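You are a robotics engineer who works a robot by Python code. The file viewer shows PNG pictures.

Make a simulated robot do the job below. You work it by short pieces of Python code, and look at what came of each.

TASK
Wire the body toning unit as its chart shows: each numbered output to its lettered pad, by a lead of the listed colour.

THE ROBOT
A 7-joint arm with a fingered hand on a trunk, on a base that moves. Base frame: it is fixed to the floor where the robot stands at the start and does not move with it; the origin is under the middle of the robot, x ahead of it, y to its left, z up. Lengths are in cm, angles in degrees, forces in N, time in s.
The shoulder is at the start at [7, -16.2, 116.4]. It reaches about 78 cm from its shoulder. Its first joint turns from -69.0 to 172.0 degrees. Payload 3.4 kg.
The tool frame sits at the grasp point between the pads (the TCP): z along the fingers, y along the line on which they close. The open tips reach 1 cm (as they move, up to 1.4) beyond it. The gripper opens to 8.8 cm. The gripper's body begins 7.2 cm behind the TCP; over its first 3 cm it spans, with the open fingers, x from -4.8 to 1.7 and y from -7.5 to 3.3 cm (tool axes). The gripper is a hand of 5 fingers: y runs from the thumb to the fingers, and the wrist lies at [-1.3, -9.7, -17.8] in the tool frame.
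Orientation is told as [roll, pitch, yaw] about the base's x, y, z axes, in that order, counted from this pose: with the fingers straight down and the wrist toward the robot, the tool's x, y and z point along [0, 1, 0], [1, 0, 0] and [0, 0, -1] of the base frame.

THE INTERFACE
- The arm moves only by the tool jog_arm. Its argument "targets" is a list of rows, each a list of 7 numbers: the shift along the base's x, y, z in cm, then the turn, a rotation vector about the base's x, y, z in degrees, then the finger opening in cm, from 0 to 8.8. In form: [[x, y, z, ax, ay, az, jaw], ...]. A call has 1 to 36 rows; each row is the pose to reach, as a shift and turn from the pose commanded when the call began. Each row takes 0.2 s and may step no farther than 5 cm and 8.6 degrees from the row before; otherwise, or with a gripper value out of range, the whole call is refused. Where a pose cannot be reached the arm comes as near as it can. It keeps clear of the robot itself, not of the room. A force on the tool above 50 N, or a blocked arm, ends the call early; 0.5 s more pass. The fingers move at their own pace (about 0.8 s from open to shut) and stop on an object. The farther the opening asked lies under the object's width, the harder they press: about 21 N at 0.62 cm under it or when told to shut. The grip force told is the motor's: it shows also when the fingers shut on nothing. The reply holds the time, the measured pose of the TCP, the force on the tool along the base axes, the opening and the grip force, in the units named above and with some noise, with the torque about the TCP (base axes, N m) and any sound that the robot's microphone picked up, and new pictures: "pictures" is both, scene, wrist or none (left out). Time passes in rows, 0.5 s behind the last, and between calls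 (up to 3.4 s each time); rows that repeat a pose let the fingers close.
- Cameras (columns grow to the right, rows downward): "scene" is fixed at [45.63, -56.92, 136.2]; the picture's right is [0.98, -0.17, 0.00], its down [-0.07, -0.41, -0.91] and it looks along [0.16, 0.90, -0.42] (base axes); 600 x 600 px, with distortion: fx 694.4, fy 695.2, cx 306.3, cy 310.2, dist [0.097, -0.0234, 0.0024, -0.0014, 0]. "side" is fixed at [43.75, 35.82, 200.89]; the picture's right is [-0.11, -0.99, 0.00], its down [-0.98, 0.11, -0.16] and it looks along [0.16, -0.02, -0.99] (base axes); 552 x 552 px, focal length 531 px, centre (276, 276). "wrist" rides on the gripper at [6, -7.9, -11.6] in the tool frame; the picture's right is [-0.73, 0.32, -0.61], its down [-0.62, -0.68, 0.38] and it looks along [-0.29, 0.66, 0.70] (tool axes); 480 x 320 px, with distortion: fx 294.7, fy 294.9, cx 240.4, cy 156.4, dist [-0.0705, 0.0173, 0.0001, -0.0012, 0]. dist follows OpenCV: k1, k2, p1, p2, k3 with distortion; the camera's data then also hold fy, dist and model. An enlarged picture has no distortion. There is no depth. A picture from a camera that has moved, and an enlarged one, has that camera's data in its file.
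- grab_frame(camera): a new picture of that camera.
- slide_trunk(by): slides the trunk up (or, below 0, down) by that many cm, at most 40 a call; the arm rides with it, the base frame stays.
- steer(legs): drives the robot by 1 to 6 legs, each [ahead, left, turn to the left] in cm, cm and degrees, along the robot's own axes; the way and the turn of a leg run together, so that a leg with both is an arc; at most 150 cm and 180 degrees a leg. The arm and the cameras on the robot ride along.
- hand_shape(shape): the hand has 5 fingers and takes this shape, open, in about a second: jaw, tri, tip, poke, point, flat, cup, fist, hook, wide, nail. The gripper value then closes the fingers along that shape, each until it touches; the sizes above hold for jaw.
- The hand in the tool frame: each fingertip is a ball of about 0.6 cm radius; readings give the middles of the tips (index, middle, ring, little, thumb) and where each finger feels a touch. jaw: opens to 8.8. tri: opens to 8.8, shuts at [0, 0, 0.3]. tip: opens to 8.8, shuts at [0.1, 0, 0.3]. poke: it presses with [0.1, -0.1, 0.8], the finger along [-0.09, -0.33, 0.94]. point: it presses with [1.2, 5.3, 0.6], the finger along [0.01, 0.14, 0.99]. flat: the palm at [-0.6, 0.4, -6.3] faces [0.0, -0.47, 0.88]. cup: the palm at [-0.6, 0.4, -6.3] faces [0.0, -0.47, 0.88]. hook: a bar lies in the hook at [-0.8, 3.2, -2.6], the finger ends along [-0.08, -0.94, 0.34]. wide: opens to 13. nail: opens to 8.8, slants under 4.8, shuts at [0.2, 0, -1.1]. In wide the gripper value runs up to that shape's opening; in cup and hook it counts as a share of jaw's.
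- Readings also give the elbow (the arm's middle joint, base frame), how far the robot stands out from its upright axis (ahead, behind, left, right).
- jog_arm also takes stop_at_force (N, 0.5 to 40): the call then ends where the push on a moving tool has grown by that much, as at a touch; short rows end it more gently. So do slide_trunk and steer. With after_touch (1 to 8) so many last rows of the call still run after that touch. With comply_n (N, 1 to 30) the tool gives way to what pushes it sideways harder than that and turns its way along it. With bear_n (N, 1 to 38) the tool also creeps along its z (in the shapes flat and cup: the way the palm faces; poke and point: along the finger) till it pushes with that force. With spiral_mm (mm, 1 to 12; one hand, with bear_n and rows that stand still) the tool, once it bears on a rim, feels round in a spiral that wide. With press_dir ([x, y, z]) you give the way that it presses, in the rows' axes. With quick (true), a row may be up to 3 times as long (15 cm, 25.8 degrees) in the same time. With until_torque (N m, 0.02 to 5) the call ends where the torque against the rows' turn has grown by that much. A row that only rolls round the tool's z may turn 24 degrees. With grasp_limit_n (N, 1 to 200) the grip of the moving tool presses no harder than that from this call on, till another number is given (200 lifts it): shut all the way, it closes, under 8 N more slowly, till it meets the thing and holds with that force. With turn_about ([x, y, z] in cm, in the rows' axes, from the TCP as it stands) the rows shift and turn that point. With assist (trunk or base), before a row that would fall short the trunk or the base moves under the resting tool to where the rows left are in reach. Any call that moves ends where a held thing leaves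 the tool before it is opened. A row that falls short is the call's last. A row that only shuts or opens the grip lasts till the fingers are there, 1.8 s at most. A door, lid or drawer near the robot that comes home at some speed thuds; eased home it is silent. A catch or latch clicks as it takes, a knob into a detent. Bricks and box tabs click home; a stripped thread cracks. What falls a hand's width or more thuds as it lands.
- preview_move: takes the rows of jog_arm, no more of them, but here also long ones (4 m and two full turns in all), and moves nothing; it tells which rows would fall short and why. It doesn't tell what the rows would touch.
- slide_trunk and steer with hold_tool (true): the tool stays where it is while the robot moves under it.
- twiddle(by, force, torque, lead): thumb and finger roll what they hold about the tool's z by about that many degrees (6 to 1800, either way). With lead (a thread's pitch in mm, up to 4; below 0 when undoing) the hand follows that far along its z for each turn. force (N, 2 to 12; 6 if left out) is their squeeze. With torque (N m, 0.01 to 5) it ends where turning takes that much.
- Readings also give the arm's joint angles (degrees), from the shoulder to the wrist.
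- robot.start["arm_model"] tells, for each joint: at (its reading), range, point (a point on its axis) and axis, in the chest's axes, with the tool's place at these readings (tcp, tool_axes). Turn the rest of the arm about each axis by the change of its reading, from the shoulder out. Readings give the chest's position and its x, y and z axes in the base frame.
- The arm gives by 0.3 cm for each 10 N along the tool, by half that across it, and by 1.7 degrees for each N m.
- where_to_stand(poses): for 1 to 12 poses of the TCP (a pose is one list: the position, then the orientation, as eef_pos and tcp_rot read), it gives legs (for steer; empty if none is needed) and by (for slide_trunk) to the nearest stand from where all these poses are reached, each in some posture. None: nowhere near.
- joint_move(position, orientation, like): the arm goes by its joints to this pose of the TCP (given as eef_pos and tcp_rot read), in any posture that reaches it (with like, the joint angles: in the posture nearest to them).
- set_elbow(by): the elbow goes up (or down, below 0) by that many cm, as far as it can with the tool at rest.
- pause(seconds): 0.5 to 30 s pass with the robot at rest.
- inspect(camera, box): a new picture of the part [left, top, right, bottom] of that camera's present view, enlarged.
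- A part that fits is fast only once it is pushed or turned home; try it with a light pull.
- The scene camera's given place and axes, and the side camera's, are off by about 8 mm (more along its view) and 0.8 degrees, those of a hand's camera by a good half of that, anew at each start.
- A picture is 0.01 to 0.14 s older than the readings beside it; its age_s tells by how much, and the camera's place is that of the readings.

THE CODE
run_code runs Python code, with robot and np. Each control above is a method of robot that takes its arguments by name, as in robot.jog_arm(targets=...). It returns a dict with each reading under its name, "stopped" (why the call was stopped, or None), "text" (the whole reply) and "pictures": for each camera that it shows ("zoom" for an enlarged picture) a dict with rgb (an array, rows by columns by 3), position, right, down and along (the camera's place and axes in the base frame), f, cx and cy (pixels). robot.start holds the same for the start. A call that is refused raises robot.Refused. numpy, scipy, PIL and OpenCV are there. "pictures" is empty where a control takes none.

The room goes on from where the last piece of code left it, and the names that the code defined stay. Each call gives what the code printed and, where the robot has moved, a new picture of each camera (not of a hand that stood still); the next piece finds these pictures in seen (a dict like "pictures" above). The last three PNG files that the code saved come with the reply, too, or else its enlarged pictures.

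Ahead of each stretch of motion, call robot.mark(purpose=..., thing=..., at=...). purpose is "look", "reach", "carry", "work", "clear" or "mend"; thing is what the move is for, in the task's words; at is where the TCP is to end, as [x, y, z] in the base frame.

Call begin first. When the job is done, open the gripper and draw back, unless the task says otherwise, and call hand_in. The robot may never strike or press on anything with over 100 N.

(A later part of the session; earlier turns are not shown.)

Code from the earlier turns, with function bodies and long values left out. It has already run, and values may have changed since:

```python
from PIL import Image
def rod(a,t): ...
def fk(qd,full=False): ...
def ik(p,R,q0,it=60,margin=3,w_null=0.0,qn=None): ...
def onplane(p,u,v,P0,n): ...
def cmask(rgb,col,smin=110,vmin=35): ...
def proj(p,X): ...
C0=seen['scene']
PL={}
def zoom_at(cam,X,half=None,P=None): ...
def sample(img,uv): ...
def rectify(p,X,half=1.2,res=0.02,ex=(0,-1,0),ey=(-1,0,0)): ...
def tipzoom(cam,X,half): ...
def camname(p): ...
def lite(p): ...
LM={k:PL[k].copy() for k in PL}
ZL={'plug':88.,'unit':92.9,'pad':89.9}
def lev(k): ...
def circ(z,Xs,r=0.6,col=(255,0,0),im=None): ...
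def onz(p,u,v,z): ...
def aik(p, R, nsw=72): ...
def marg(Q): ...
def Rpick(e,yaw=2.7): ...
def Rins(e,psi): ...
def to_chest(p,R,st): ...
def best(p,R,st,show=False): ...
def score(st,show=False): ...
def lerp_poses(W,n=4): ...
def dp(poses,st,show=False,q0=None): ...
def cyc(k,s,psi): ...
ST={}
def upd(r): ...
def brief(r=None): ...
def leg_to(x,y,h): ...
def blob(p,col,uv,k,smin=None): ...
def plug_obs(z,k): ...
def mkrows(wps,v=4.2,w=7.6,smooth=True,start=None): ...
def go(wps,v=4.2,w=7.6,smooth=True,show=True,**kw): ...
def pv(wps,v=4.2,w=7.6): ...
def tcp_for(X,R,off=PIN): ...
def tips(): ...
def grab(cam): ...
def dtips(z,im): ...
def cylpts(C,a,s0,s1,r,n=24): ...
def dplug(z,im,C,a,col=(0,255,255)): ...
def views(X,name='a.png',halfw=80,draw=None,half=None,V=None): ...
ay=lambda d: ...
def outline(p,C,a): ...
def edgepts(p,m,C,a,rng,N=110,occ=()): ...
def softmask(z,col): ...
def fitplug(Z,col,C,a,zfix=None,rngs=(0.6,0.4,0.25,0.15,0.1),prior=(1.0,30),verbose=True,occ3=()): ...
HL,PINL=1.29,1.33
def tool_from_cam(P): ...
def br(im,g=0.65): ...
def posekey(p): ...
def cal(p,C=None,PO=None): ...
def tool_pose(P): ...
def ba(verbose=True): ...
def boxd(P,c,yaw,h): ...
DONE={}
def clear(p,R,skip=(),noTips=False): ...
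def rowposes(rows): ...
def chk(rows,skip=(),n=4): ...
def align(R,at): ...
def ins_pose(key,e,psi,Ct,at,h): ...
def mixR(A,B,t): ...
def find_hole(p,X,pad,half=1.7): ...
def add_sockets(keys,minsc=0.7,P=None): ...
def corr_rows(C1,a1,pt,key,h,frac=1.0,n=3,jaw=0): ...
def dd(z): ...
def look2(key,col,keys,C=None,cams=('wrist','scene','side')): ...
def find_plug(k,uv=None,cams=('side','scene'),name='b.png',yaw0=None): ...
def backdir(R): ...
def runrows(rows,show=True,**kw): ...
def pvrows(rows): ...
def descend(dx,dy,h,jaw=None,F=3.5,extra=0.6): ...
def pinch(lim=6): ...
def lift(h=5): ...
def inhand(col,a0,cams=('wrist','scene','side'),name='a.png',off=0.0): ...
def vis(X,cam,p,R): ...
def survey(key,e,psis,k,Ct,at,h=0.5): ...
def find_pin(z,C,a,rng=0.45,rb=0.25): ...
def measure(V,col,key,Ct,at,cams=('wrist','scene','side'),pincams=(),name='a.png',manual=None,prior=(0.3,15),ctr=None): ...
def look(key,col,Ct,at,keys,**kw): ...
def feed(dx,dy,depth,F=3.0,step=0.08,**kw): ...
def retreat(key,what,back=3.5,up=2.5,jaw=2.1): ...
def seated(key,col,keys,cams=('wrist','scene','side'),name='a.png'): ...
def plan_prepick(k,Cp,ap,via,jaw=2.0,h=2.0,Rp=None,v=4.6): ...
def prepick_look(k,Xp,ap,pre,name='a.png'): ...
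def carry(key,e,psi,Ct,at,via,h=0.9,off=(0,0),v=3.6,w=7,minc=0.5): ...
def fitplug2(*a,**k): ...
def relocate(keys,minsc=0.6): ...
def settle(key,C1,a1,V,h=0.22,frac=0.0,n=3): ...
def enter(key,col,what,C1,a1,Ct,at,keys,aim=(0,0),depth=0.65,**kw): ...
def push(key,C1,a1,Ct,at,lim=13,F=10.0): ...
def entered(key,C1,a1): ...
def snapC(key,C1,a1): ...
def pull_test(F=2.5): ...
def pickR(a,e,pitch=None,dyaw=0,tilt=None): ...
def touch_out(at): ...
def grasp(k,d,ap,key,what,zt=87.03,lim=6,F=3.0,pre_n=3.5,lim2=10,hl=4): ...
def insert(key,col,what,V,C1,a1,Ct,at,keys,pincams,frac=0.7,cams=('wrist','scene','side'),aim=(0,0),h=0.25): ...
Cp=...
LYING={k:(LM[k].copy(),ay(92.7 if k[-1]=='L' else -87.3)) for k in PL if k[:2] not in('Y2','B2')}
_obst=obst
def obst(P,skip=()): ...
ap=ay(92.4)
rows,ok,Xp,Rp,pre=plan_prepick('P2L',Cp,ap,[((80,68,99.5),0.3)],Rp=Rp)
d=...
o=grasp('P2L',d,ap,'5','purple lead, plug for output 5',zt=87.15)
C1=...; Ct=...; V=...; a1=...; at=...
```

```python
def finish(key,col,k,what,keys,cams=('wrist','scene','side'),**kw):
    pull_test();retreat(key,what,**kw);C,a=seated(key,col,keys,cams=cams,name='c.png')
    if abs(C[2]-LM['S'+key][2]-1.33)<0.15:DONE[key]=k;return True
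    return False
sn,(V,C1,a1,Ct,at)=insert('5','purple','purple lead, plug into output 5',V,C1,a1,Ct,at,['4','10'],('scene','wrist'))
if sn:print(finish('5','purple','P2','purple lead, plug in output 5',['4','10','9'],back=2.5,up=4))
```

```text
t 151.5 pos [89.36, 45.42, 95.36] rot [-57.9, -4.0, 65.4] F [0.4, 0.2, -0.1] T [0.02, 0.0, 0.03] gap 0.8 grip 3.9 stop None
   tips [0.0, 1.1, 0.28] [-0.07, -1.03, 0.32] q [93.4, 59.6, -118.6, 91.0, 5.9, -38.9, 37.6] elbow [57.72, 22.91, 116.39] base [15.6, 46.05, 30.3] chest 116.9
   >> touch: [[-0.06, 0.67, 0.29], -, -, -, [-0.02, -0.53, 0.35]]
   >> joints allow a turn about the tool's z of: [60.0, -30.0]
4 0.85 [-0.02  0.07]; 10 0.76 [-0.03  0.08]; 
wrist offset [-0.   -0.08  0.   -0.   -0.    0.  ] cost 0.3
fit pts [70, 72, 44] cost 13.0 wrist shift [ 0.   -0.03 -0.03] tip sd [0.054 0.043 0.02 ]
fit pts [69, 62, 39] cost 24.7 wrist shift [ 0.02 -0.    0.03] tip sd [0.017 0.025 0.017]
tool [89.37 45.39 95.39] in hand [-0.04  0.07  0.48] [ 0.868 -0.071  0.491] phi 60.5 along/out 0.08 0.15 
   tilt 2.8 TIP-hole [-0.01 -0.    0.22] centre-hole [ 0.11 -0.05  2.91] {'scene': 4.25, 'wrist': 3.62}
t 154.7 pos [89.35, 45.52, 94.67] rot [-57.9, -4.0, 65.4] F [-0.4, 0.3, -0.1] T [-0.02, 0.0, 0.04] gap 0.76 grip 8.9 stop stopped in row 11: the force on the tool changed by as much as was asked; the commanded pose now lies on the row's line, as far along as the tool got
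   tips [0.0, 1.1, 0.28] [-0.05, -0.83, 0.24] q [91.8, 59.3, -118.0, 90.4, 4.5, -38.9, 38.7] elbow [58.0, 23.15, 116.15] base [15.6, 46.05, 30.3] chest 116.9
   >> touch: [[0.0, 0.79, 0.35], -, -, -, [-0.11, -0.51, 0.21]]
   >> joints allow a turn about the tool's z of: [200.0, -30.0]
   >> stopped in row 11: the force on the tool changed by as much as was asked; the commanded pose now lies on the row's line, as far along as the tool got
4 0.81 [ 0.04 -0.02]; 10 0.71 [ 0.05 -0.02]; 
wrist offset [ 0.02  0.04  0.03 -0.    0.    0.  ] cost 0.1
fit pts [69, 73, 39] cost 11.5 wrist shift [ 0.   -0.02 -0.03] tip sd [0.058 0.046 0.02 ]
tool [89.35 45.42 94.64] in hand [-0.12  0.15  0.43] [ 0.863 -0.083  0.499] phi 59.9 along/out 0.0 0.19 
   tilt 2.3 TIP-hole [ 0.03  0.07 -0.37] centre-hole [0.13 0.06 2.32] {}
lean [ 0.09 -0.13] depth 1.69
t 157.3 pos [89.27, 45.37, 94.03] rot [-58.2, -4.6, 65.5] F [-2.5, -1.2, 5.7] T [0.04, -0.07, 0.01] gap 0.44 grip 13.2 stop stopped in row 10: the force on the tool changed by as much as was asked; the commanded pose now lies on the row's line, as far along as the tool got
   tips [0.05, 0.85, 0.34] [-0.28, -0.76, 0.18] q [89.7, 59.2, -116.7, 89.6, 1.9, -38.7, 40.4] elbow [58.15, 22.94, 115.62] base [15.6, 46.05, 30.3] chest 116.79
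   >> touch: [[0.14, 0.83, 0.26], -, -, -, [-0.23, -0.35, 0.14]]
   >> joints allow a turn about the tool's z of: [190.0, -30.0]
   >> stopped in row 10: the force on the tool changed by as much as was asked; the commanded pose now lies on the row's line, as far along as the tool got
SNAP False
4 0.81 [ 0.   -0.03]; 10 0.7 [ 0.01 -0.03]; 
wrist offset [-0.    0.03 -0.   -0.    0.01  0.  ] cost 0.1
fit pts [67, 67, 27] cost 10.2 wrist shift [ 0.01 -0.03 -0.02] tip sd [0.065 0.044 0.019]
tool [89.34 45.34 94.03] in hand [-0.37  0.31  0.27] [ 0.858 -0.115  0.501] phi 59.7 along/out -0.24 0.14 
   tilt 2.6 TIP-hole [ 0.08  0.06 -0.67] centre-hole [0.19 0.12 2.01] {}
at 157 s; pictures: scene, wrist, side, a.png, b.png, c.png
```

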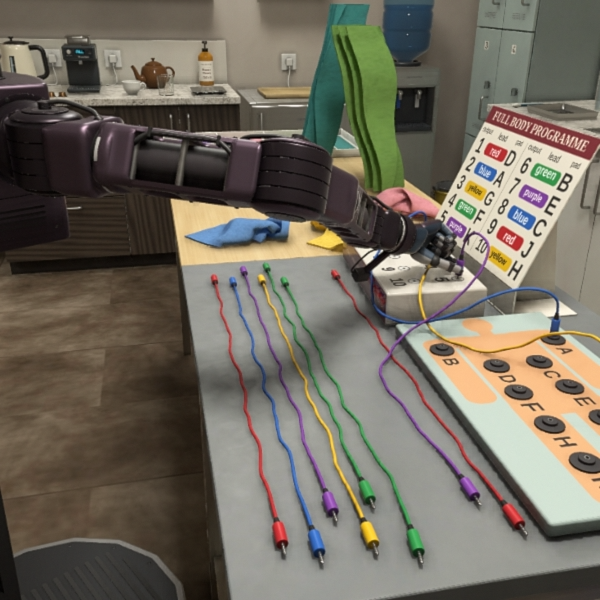

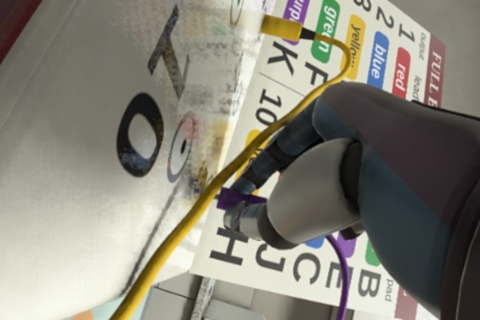

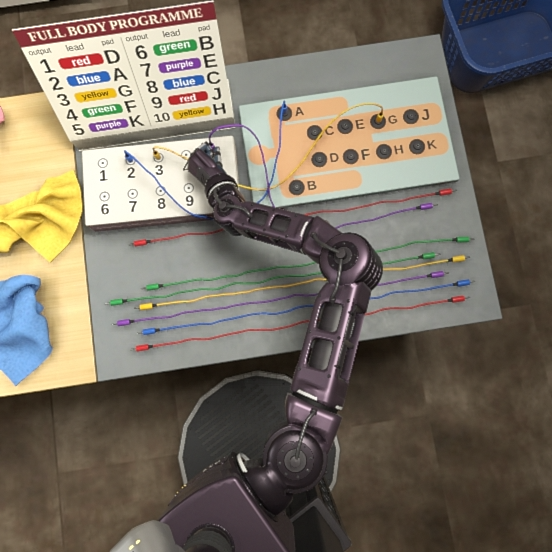

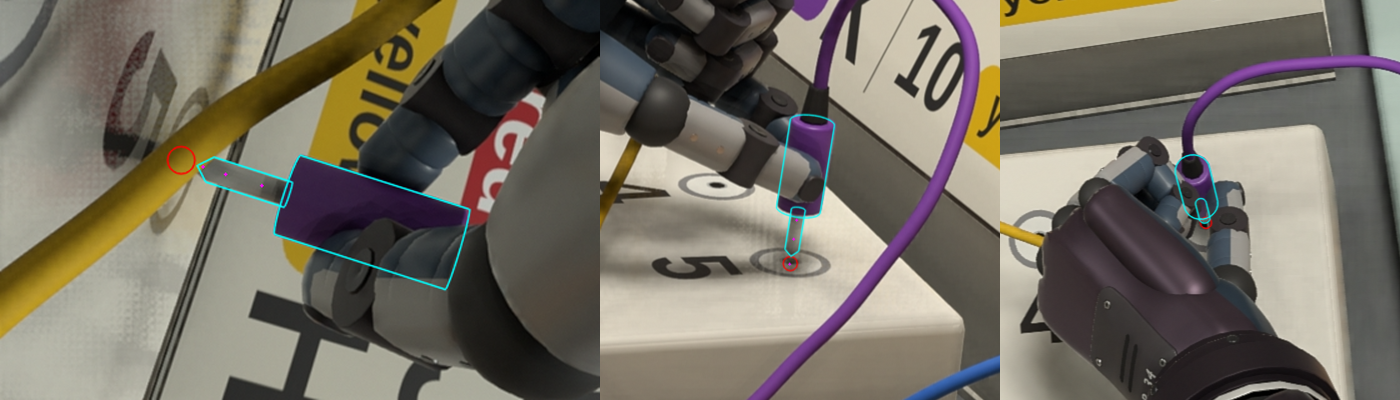

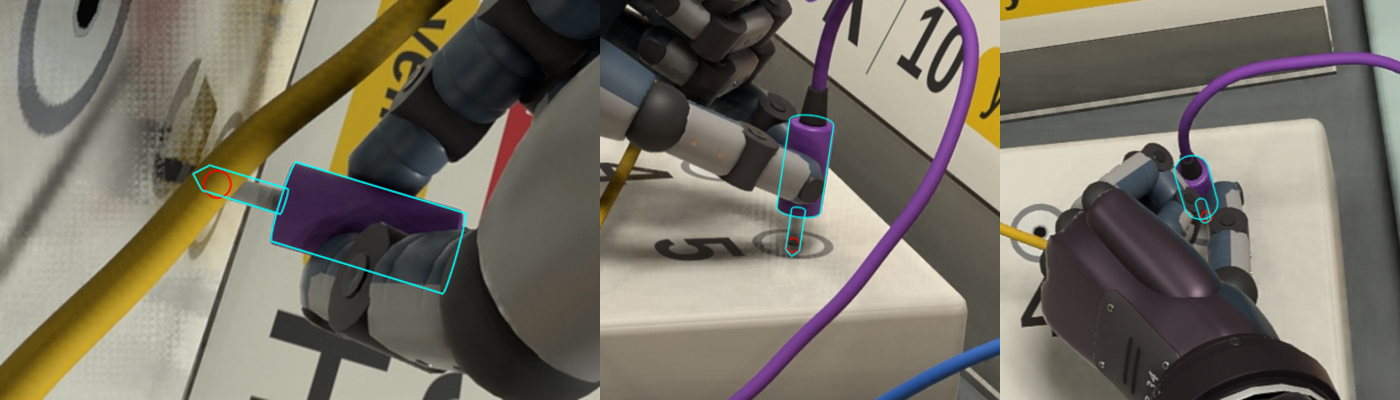

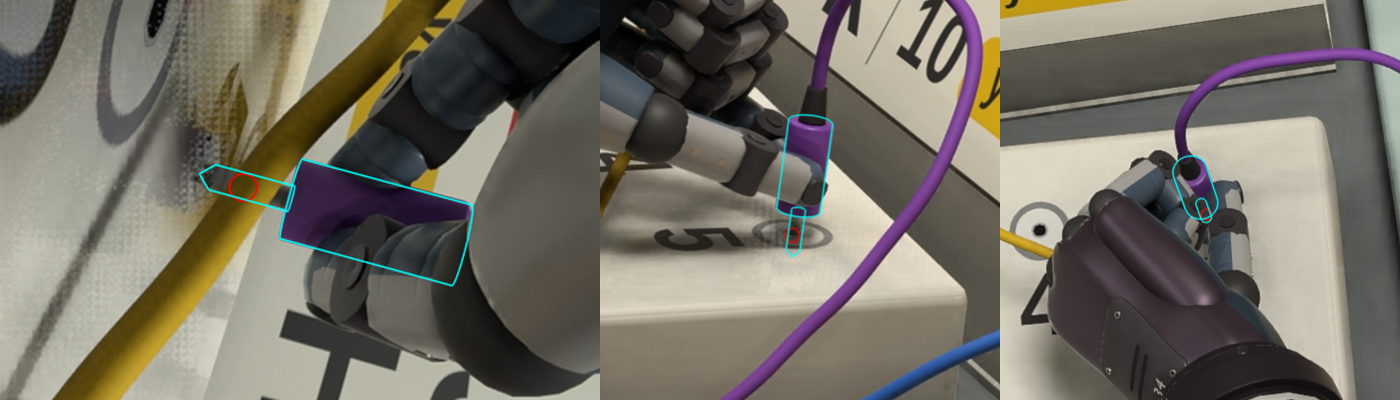

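```python
rows=[[-0.22*min(1,i/2),-0.13*min(1,i/2),-0.14*i,0,0,0,0] for i in range(1,10)]
r=runrows(rows,stop_at_force=8.0);sn='snap' in r['text']
V,C1,a1,Ct,at=look('5','purple',Ct-at*0.1,at,['4','10'],prior=(0.4,4))
```

```text
t 159.3 pos [89.15, 45.24, 93.54] rot [-58.0, -4.3, 65.6] F [-0.6, 0.3, 2.2] T [-0.01, -0.02, 0.02] gap 0.43 grip 12.8 stop stopped in row 7: the force on the tool changed by as much as was asked; the commanded pose now lies on the row's line, as far along as the tool got
   tips [0.09, 0.91, 0.43] [-0.21, -0.72, 0.19] q [88.8, 59.5, -116.2, 89.9, 1.2, -38.8, 40.6] elbow [57.76, 23.13, 115.26] base [15.6, 46.05, 30.3] chest 116.9
   >> touch: [[0.06, 0.94, 0.46], -, -, -, [-0.24, -0.25, 0.1]]
   >> joints allow a turn about the tool's z of: [200.0, -30.0]
   >> heard: snap
   >> stopped in row 7: the force on the tool changed by as much as was asked; the commanded pose now lies on the row's line, as far along as the tool got
4 0.71 [0.02 0.06]; 10 0.53 [0.01 0.08]; 
wrist offset [ 0.02 -0.04  0.03  0.   -0.   -0.01] cost 0.1
fit pts [49, 67, 33] cost 12.5 wrist shift [ 0.02 -0.01  0.08] tip sd [0.06  0.055 0.02 ]
tool [89.26 45.28 93.54] in hand [-0.43  0.3   0.18] [ 0.855 -0.087  0.511] phi 59.1 along/out -0.4 0.08 
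   tilt 1.2 TIP-hole [-0.01  0.03 -1.17] centre-hole [0.05 0.03 1.52] {}
at 159 s; pictures: scene, wrist, side, a.png
```

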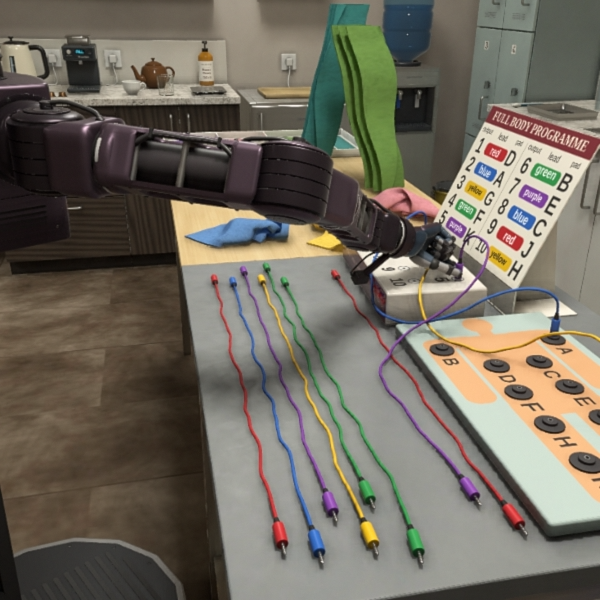

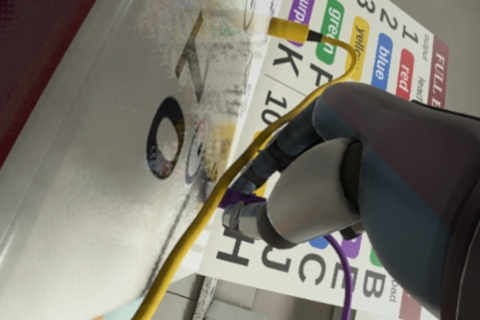

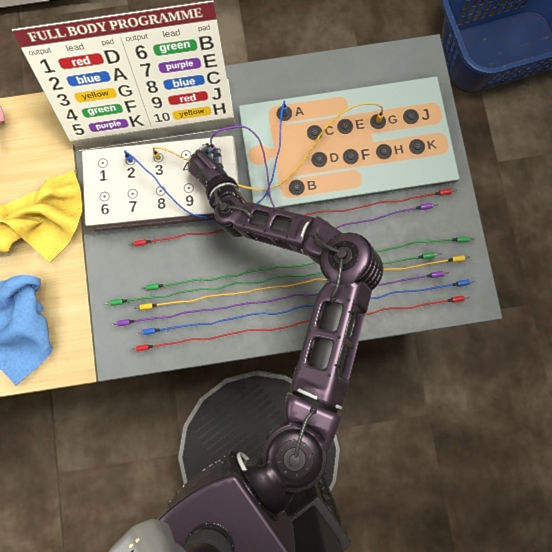

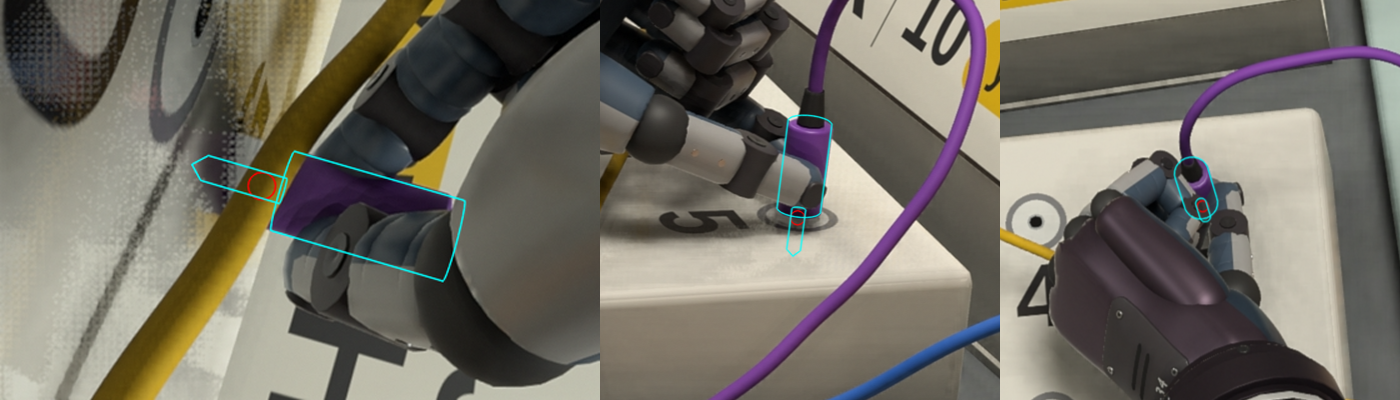

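```python
r=runrows([[0,0,-0.12*i,0,0,0,0] for i in range(1,6)],stop_at_force=8.0)
V,C1,a1,Ct,at=look('5','purple',Ct,at,['4'],prior=(0.4,4),name=None)
if C1[2]-LM['S5'][2]<1.46:print(finish('5','purple','P2','purple lead, plug in output 5',['4','10','9'],back=2.5,up=4))
```

```text
t 160.7 pos [89.03, 45.27, 93.45] rot [-58.3, -4.2, 65.1] F [-0.2, 1.3, 5.7] T [0.06, -0.05, 0.03] gap 0.34 grip 13.1 stop None
   tips [-0.05, 0.93, 0.41] [-0.31, -0.61, 0.24] q [88.4, 59.2, -116.1, 89.6, 1.2, -39.4, 40.6] elbow [57.71, 23.13, 115.34] base [15.6, 46.05, 30.3] chest 116.91
   >> touch: [[0.09, 0.98, 0.45], -, -, -, [-0.31, -0.14, 0.24]]
   >> joints allow a turn about the tool's z of: [200.0, -30.0]
4 0.72 [ 0.02 -0.01]; 
wrist offset [-0.    0.01  0.02  0.   -0.    0.  ] cost 0.0
fit pts [50, 66, 36] cost 14.7 wrist shift [0.01 0.01 0.09] tip sd [0.067 0.061 0.022]
tool [89.24 45.24 93.41] in hand [-0.57  0.34  0.1 ] [ 0.859 -0.076  0.506] phi 59.5 along/out -0.46 0.0 
   tilt 1.3 TIP-hole [-0.02  0.01 -1.15] centre-hole [ 0.04 -0.    1.54] {}
at 161 s; pictures: scene, wrist, side, 761_zoom.png, 763_zoom.png, 765_zoom.png
```

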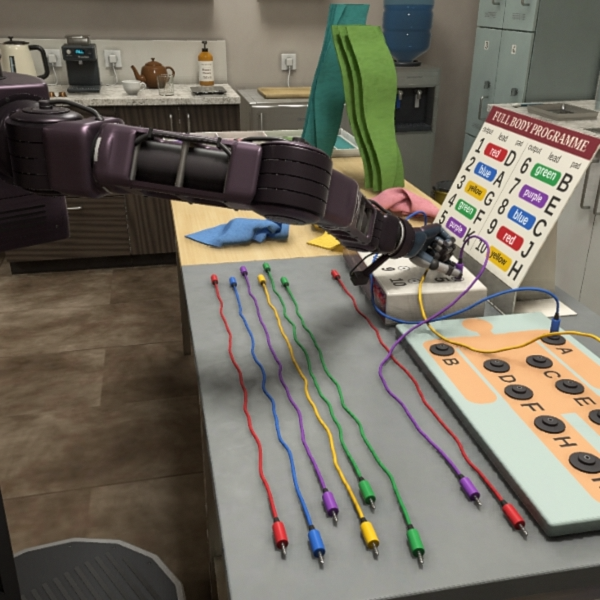

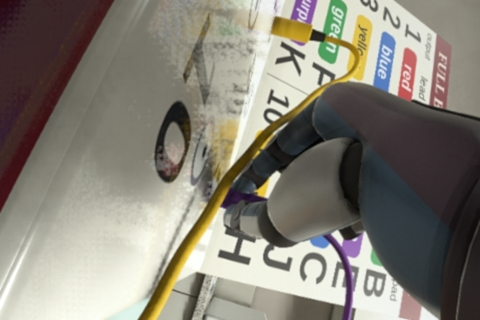

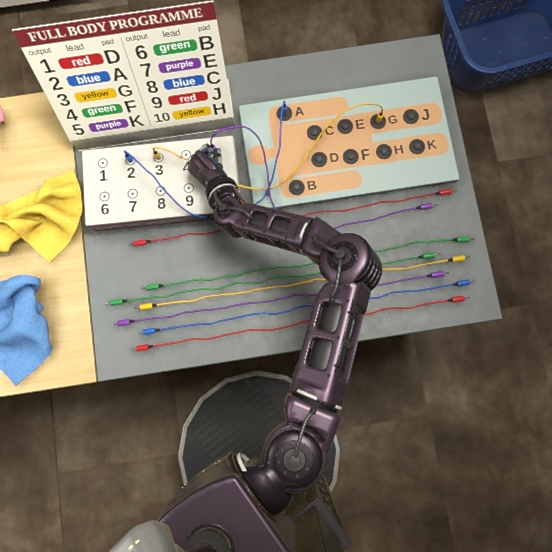

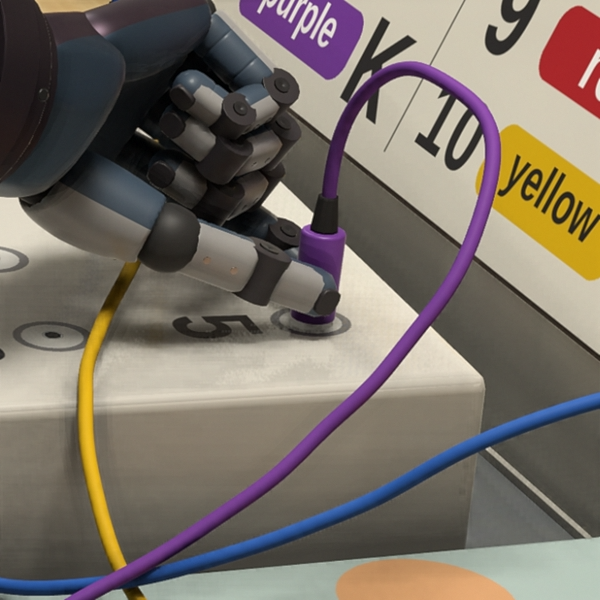

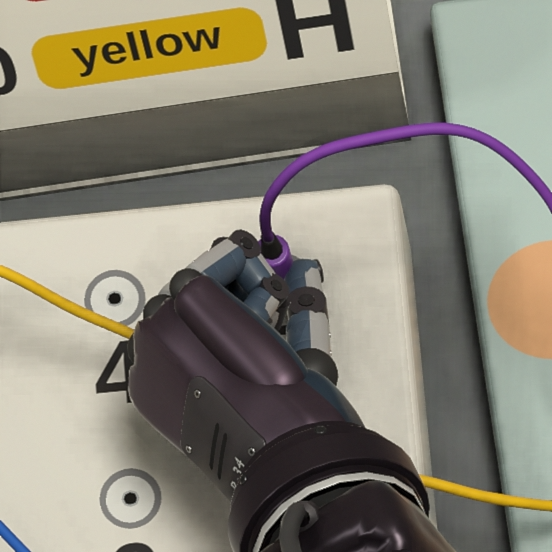

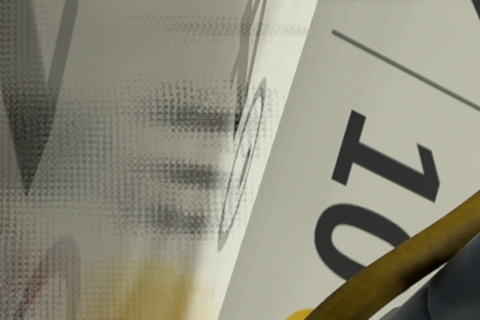

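```python
def shoulder_push(key,col,C1,V,keys,F=13.0,cams=('wrist','scene','side')):
    pt,Rt=tool_pose(V['wrist']);S=LM['S'+key];goal=np.r_[S[:2],C1[2]+HL+0.8];dlt=goal-(pt+Rt@np.array([0.1,-0.1,0.3]))
    dlt[2]+=max(0,ST['r']['ft_force'][2])/14;print('regrip',dlt.round(2))
    runrows([[0,0,0.15,0,0,0,2.0],list(dlt*[1,1,0.55])+[0,0,0,2.0],list(dlt)+[0,0,0,2.0],list(dlt)+[0,0,0,0],list(dlt)+[0,0,0,0]],grasp_limit_n=5)
    V,C,a,_,_=look2(key,col,keys,C1,cams)
    r=runrows([[0,0,-0.14*i,0,0,0,0] for i in range(1,15)],stop_at_force=F,grasp_limit_n=7)
    V=views(S+[0,0,1.5],name=None);relocate(keys);pt,Rt=tool_pose(V['wrist'])
    return (V,)+measure(V,col,key,Rt.T@(S+[0,0,1.35]-pt),Rt.T@np.array([0,0,-1.]),cams,name='b.png',prior=(np.array([.05,.05,.4]),4))
V,C1,a1,Ct,at=shoulder_push('5','purple',C1,V,['4','10'])
```

```text
regrip [0.27 0.27 3.11]
t 163.3 pos [89.63, 45.41, 96.14] rot [-58.1, -4.1, 65.1] F [0.7, 1.0, 1.0] T [0.0, -0.03, 0.03] gap 0.0 grip 4.2 stop None
   tips [0.19, 0.46, 0.41] [-0.09, -0.93, 0.33] q [92.9, 59.9, -116.6, 90.9, 7.4, -39.3, 35.0] elbow [57.97, 22.5, 116.38] base [15.6, 46.05, 30.3] chest 116.93
   >> mean force: [-0.13, 1.04, 0.23]
   >> touch: [[0.21, 0.19, 0.35], -, -, -, [0.09, -0.52, 0.31]]
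   >> joints allow a turn about the tool's z of: [200.0, -30.0]
4 0.82 [-0.04  0.01]; 10 0.82 [-0.03  0.03]; 
wrist offset [ 0.01 -0.03 -0.02 -0.01  0.01  0.02] cost 0.3
fit pts [79, 92, 2] cost 13.2 wrist shift [ 0.01 -0.02 -0.04] tip sd [0.054 0.06  0.023]
tool [89.63 45.38 96.12] in hand [ 2.05 -0.22  1.39] [ 0.862 -0.033  0.506] phi 59.6 along/out 2.24 -0.14 
   tilt 2.4 TIP-hole [ 0.02  0.08 -1.25] centre-hole [ 0.04 -0.03  1.44] {}
t 166.0 pos [89.78, 45.48, 95.63] rot [-58.2, -4.6, 64.8] F [0.5, -0.2, 4.2] T [0.05, -0.04, 0.01] gap 0.0 grip 7.0 stop stopped in row 11: the force on the tool changed by as much as was asked; the commanded pose now lies on the row's line, as far along as the tool got
   tips [0.32, 0.53, 0.44] [-0.19, -0.59, 0.18] q [91.2, 59.8, -115.3, 90.3, 5.7, -39.3, 36.4] elbow [57.7, 22.51, 115.94] base [15.6, 46.05, 30.3] chest 117.0
   >> touch: [[0.39, 0.24, 0.26], -, -, -, [-0.01, -0.25, 0.14]]
   >> joints allow a turn about the tool's z of: [200.0, -30.0]
   >> stopped in row 11: the force on the tool changed by as much as was asked; the commanded pose now lies on the row's line, as far along as the tool got
4 0.83 [ 0.07 -0.03]; 10 0.78 [ 0.07 -0.  ]; 
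wrist offset [-0.    0.03  0.06 -0.01  0.01  0.02] cost 0.4
fit pts [77, 91, 1] cost 13.4 wrist shift [ 0.01  0.   -0.03] tip sd [0.053 0.054 0.02 ]
tool [89.68 45.38 95.68] in hand [ 1.8  -0.17  1.13] [ 0.858 -0.109  0.502] phi 59.6 along/out 1.91 -0.17 
   tilt 2.1 TIP-hole [-0.06 -0.02 -1.34] centre-hole [0.03 0.03 1.35] {}
at 166 s; pictures: scene, wrist, side, a.png, b.png
```

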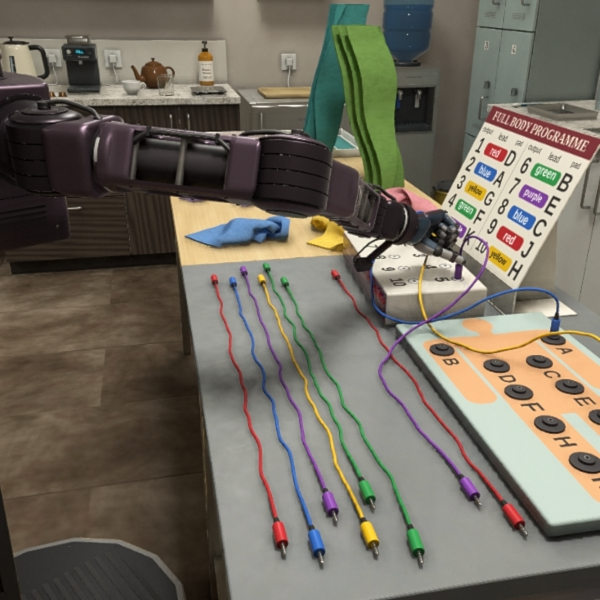

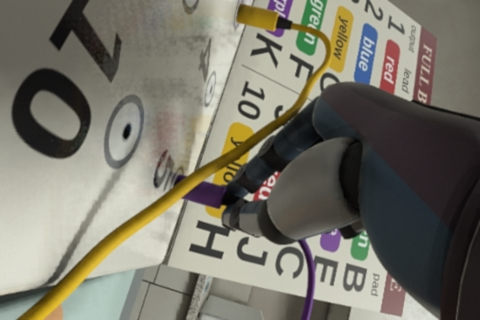

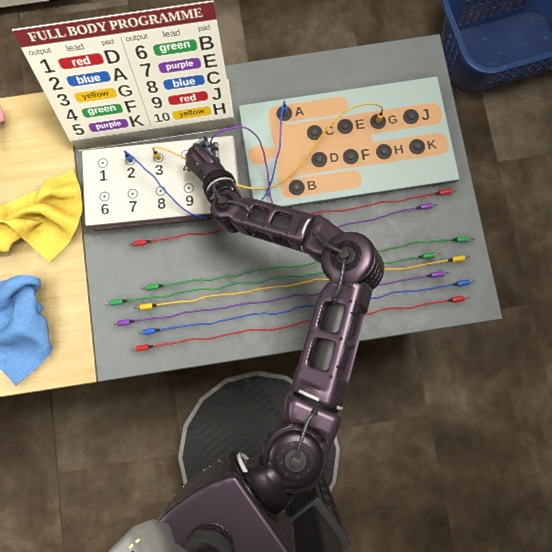

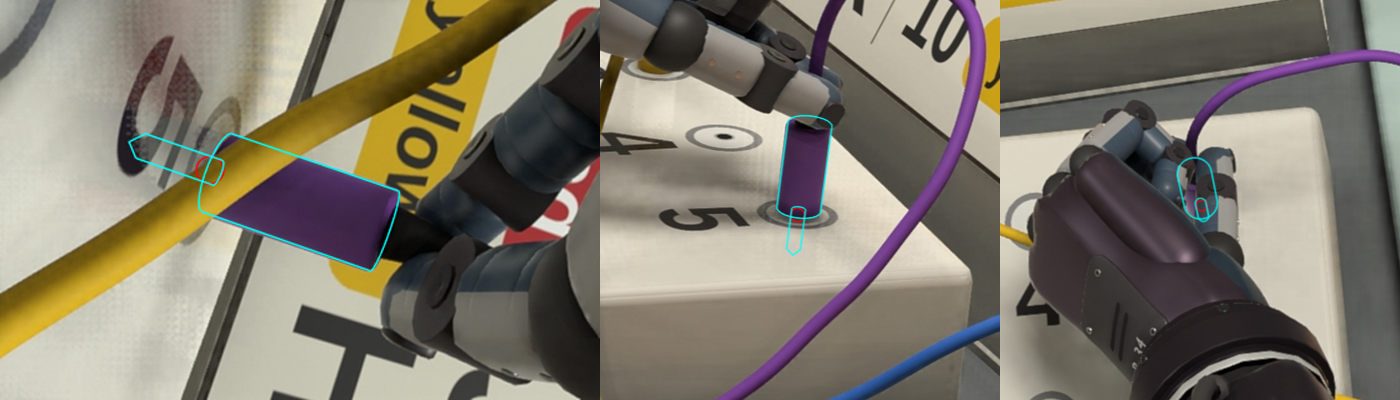

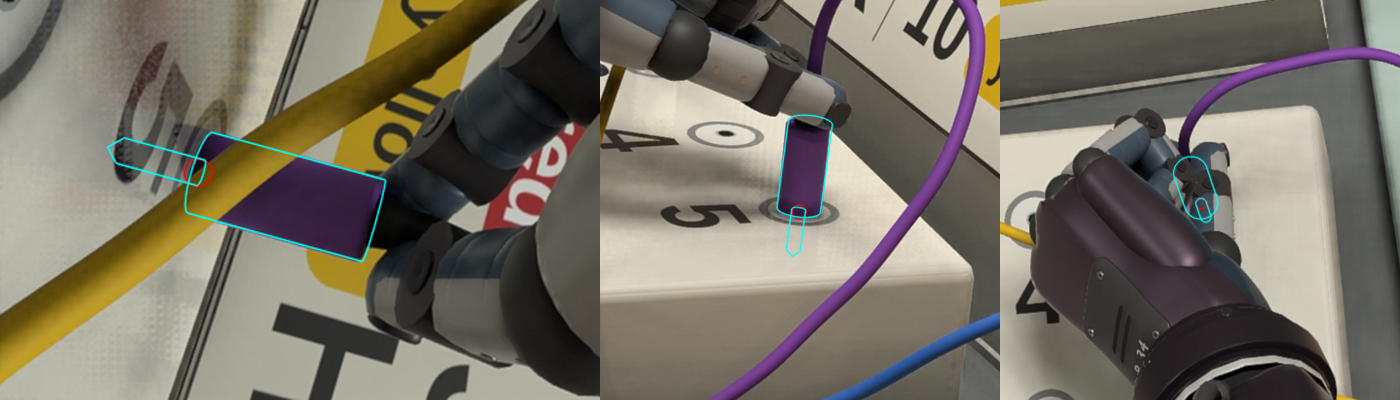

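```python
print(finish('5','purple','P2','purple lead, plug in output 5',['4','10','9'],back=2.5,up=3))
Cp,ap=find_plug('P2R',(427,206))
```

```text
pull: F [1.6, -1.2, -0.3] pos [89.55, 45.25, 95.91]  []
4 0.91 [-0.02 -0.14]; 10 0.77 [-0.03 -0.14]; 9 0.88 [-0.02 -0.14]; 
wrist offset [-0.05  0.11 -0.05  0.01  0.    0.01] cost 0.6
fit pts [84, 99, 61] cost 22.1 wrist shift [-0.    0.01 -0.03] tip sd [0.033 0.034 0.019]
SEATED? 5 centre-hole [-0.02  0.01  1.36] tilt 3.2
True
fit purple [73.99  0.12 86.77] [ 0.05  -0.998  0.023] pts [100, 99] cost/pt 0.56
P2R [73.99  0.12 86.77] yaw -87.1 was [73.84  2.2  86.92]
at 169 s; pictures: scene, wrist, side, c.png, b.png
```

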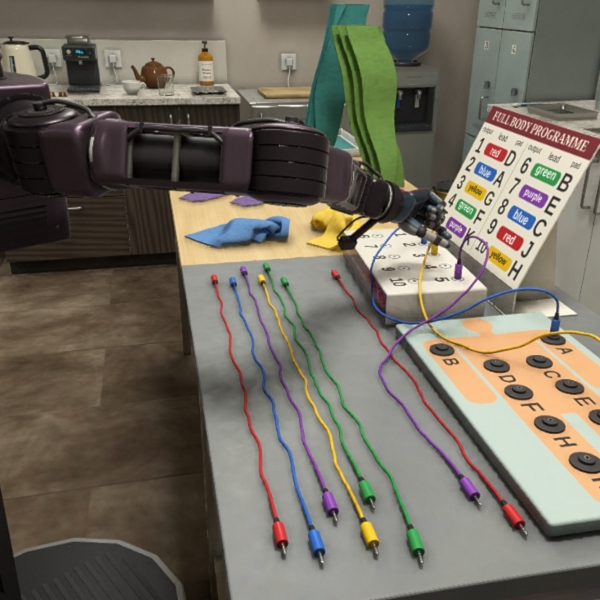

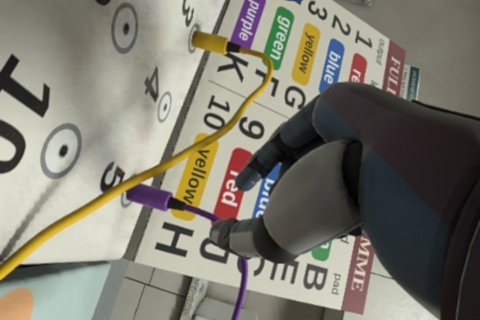

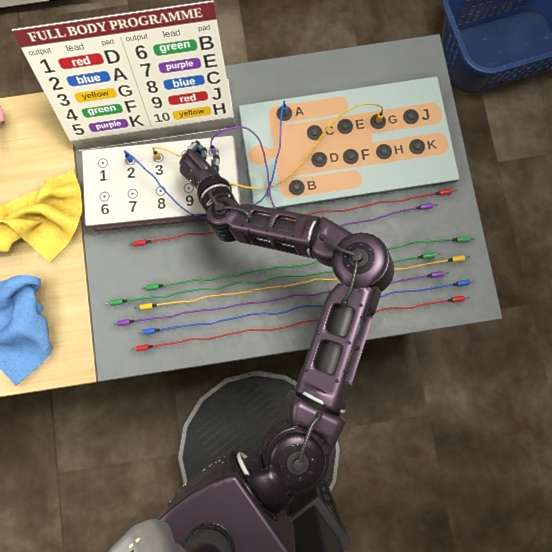

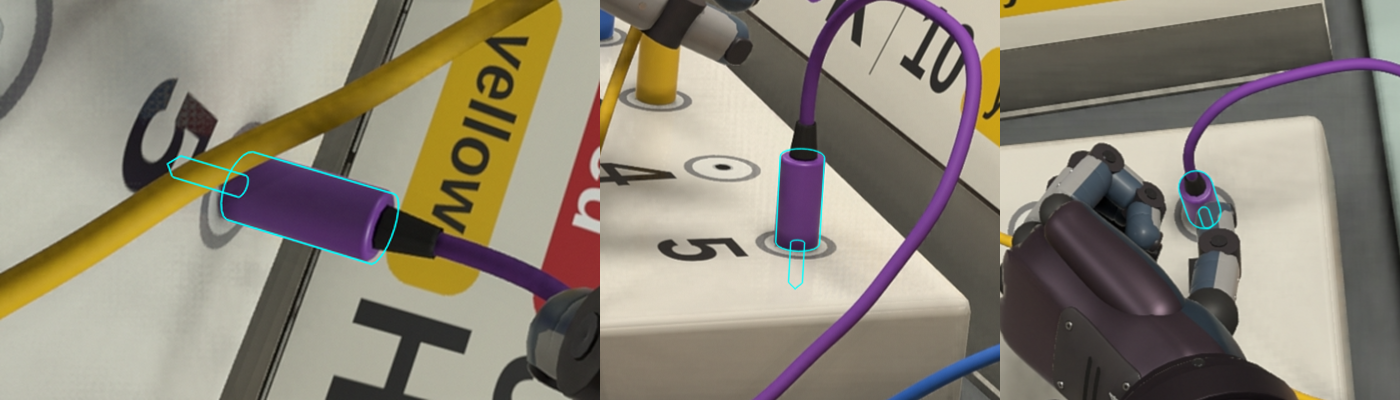

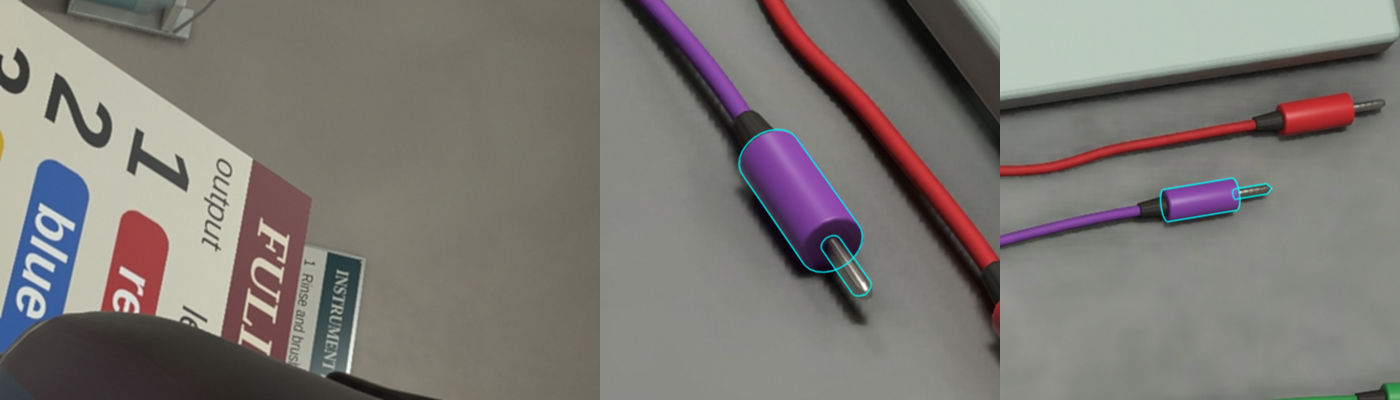

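```python
def flat(a):
    a=np.array(a,float);a[2]=0;return a/np.linalg.norm(a)
def goto_plug(k,Cp,ap,via,what,jaw=1.9,Rp=None,**kw):
    LYING.pop(k,None);rows,ok,Xp,Rp,pre=plan_prepick(k,Cp,ap,via,jaw=jaw,Rp=Rp,**kw)
    if not ok:print('NOT MOVED');return None
    robot.mark(purpose='reach',thing=what,at=tcp_for(Xp,Rp).round(1).tolist())
    runrows(rows);return prepick_look(k,Xp,ap,pre)
ap=flat(ap)
d=goto_plug('P2R',Cp,ap,[((83,45,102),0.05),((76,25,103),0.7)],'purple lead, plug for pad K')
```

```text
clearance [(1.92, 'table', 'tTip', 14), (2.14, 'board', 'iPIP', 14), (3.07, 'R2R', 'iTip', 14), (6.07, 'plug5', 'iTip', 0)]
15 rows would fall short: row 6, 7, 8, 9 (row 6: joint 3, 6 at its end (1 is at the shoulder); short by 2.0 cm and 4.0 degrees; another posture of the arm reaches the last pose; with assist the robot looks for a place from which the rows are in reach)
fingertips at the last pose, as now bent (base frame): [[75.7, 0.4, 89.1], [73.5, 3.2, 92.3], [73.2, 3.0, 93.7], [73.1, 2.8, 94.8], [72.2, 0.2, 89.0]]
at pick [(0.61, 'table', 'iDIP'), (1.02, 'board', 'iPIP'), (3.45, 'R2R', 'iDIP')]
NOT MOVED
at 169 s; pictures: scene, wrist, side
```

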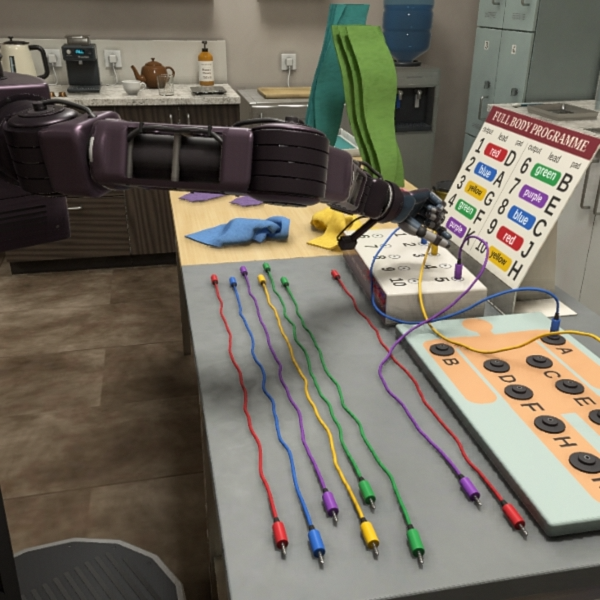

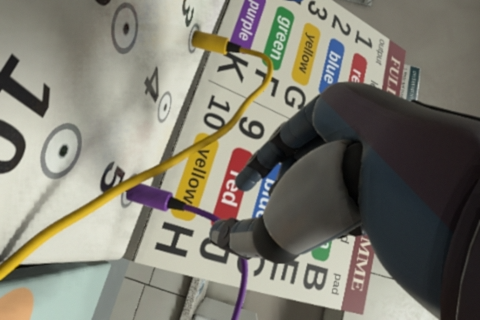

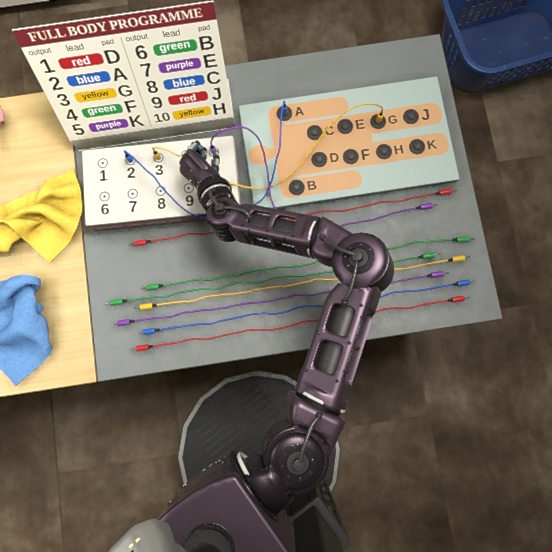

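```python
def goto_plug(k,Cp,ap,vias,what,jaw=1.9,Rp=None,h=2.0,minc=0.5,go_=True):
    global Xp,pre,RP
    LYING.pop(k,None);e=k[-1];Rp=pickR(ap,e) if Rp is None else Rp;RP=Rp;Xp=np.r_[Cp[:2],ZL['plug']];pre=tcp_for(Xp+[0,0,h],Rp)
    for via in vias:
        wp=[(np.array(p,float),mixR(ST['R'],Rp,t),jaw) for p,t in via]+[(pre-ap*1.0+[0,0,4],Rp,jaw),(pre,Rp,jaw,2.2)]
        rows=mkrows(wp,v=4.6);t=robot.preview_move(targets=rows)['text']
        if 'every row is in reach' not in t:print('  no:',t[:110]);continue
        if chk(rows)<minc:continue
        print('via',via,len(rows),'rows; at pick',clear(pre-[0,0,h],Rp,noTips=True)[:3])
        if not go_:return None
        robot.mark(purpose='reach',thing=what,at=tcp_for(Xp,Rp).round(1).tolist())
        runrows(rows);return prepick_look(k,Xp,ap,pre)
    print('NOT MOVED');Image.new('RGB',(8,8)).save('a.png');return None
d=goto_plug('P2R',Cp,ap,[[((82,45,102),0.0),((74,25,100),t)] for t in (0.45,0.3,0.15)]+[[((82,45,102),0.0),((x,22,99),t)] for x in (72,76,78) for t in (0.4,0.2,0.0)],'purple lead, plug for pad K')
```

```text
clearance [(1.92, 'table', 'tTip', 14), (2.14, 'board', 'iPIP', 14), (3.07, 'R2R', 'iTip', 14), (6.05, 'plug5', 'iTip', 0)]
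via [((82, 45, 102), 0.0), ((74, 25, 100), 0.45)] 15 rows; at pick [(0.61, 'table', 'iDIP'), (1.02, 'board', 'iPIP'), (3.45, 'R2R', 'iDIP')]
t 173.2 pos [73.94, 0.68, 89.29] rot [-52.3, -0.9, 3.0] F [-0.4, 0.0, 0.2] T [0.01, -0.01, 0.01] gap 1.95 grip 0.1 stop None
   tips [0.0, 1.56, 0.32] [0.03, -1.64, 0.27] q [97.2, 102.0, -128.0, 94.0, 12.1, -57.5, 45.8] elbow [41.41, 7.11, 114.46] base [15.6, 46.05, 30.3] chest 116.93
   >> joints allow a turn about the tool's z of: [30.0, -120.0]
cam tool [74.08  0.79 89.34] reading [73.94  0.68 89.29] to go [-0.03 -0.41 -0.17]
at 173 s; pictures: scene, wrist, side, a.png
```

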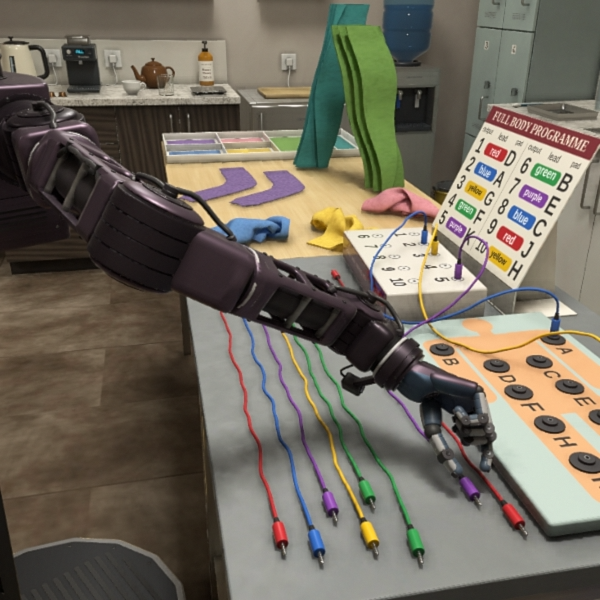

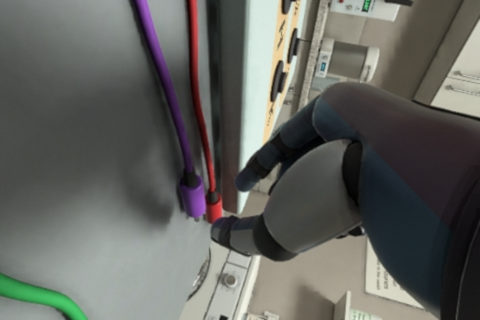

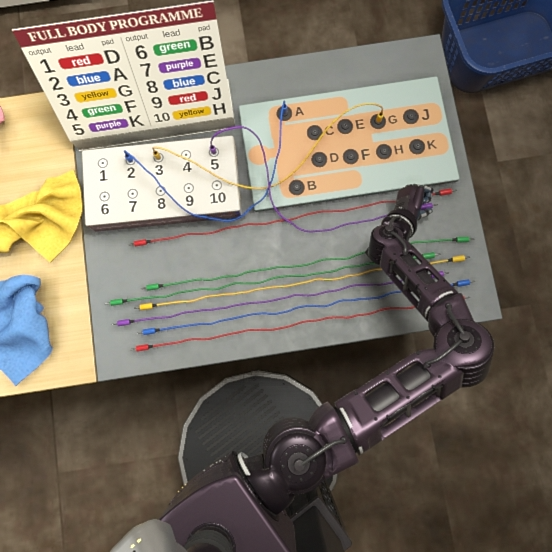

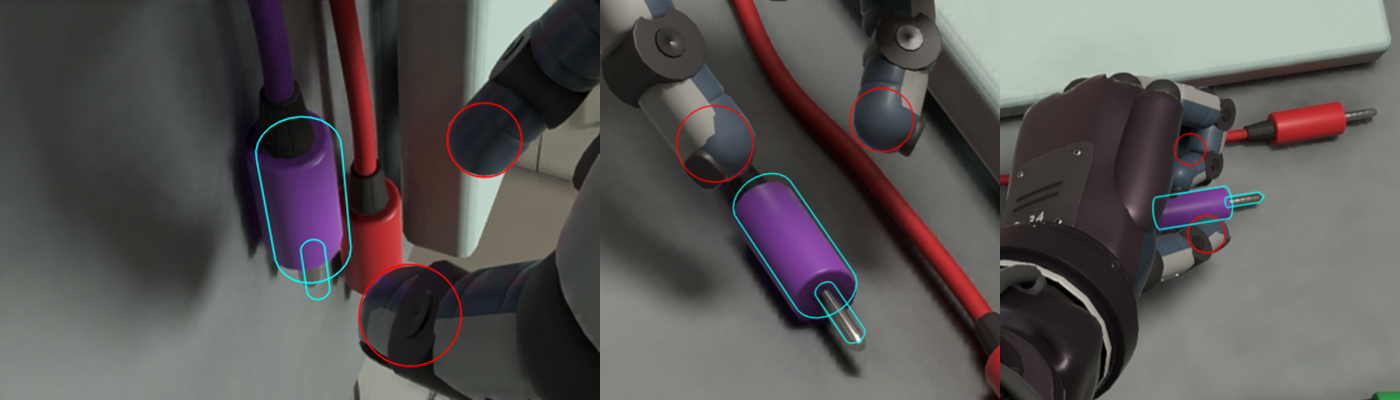

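```python
o=grasp('P2R',d+[-0.12,0,0],ap,'K','purple lead, plug for pad K',zt=86.95)
if o:
    Ct,at=o;print(proj(cal(C0),LM['SK']+[0,0,3]));survey('K','R',range(-100,-9,15),'P2R',Ct,at)
```

```text
t 176.3 pos [73.9, 0.13, 86.78] rot [-52.3, -0.9, 3.0] F [0.0, 0.1, 1.1] T [-0.03, 0.0, 0.0] gap 1.94 grip 0.1 stop stopped in row 13: the force on the tool changed by as much as was asked; the commanded pose now lies on the row's line, as far along as the tool got
   tips [0.0, 1.56, 0.32] [-0.15, -1.57, 0.21] q [84.4, 97.9, -124.1, 90.7, 10.3, -54.5, 55.8] elbow [43.06, 8.34, 115.1] base [15.6, 46.05, 30.3] chest 116.61
   >> touch: [-, -, -, -, [0.15, -1.89, 0.99]]
   >> joints allow a turn about the tool's z of: [40.0, -120.0]
   >> stopped in row 13: the force on the tool changed by as much as was asked; the commanded pose now lies on the row's line, as far along as the tool got
t 177.5 pos [73.9, 0.16, 86.83] rot [-52.4, -1.1, 3.1] F [1.6, 0.5, 5.7] T [-0.01, -0.07, 0.05] gap 0.18 grip 6.2 stop None
   tips [0.02, 0.99, 0.42] [-0.05, -1.13, 0.3] q [84.4, 97.8, -124.2, 90.6, 9.9, -54.4, 56.3] elbow [43.76, 8.01, 115.43] base [15.6, 46.05, 30.3] chest 116.63
   >> mean force: [1.0, 0.53, 5.16]
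   >> touch: [[0.15, 1.09, 0.96], -, -, -, [-0.02, -0.85, 0.4]]
   >> joints allow a turn about the tool's z of: [40.0, -120.0]
span 2.12 touch out 0.57
t 179.1 pos [73.8, 0.18, 90.67] rot [-52.2, -0.9, 3.0] F [-0.1, 0.0, -0.4] T [0.01, -0.02, 0.01] gap 0.38 grip 4.2 stop None
   tips [0.14, 0.93, 0.46] [-0.03, -1.21, 0.31] q [85.4, 102.9, -115.8, 95.4, 14.3, -56.9, 44.9] elbow [41.72, 6.98, 115.41] base [15.6, 46.05, 30.3] chest 116.72
   >> touch: [[0.02, 0.5, 0.42], -, -, -, [-0.07, -0.7, 0.29]]
   >> joints allow a turn about the tool's z of: [30.0, -100.0]
touch out -0.18
fit purple [73.71  0.12 90.59] [ 0.08  -0.995  0.062] pts [54, 73, 53] cost/pt 0.67
in hand [ 0.08 -0.19  0.14] [-0.66   0.03   0.751] phi -41.3 along -0.2 out -0.14 span 2.15
[591.81621124 434.38183814]
-100 margin 14 scene tip/base 0.6 0.0 side tip/top -0.8 0.76 [(1.83, 'board', 'lPIP'), (3.78, 'table', 'lPIP')]
-85 margin 29 scene tip/base 0.36 -0.51 side tip/top -0.52 0.76 [(1.83, 'board', 'lPIP'), (3.78, 'table', 'lPIP')]
-70 margin 29 scene tip/base -0.58 -0.18 side tip/top -1.04 0.22 [(1.83, 'board', 'lPIP'), (3.78, 'table', 'lPIP')]
-55 margin 29 scene tip/base -0.38 -0.69 side tip/top -0.73 0.29 [(1.83, 'board', 'lPIP'), (3.78, 'table', 'lPIP')]
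-40 margin -99 scene tip/base -0.41 -1.05 side tip/top -0.3 0.76 [(1.83, 'board', 'lPIP'), (3.78, 'table', 'lPIP')]
-25 margin -99 scene tip/base 0.16 -0.73 side tip/top -0.23 0.76 [(1.83, 'board', 'lPIP'), (3.78, 'table', 'lPIP')]
-10 margin -99 scene tip/base 0.69 -0.12 side tip/top -0.09 0.76 [(1.83, 'board', 'lPIP'), (3.78, 'table', 'lPIP')]
at 179 s; pictures: scene, wrist, side, a.png
```

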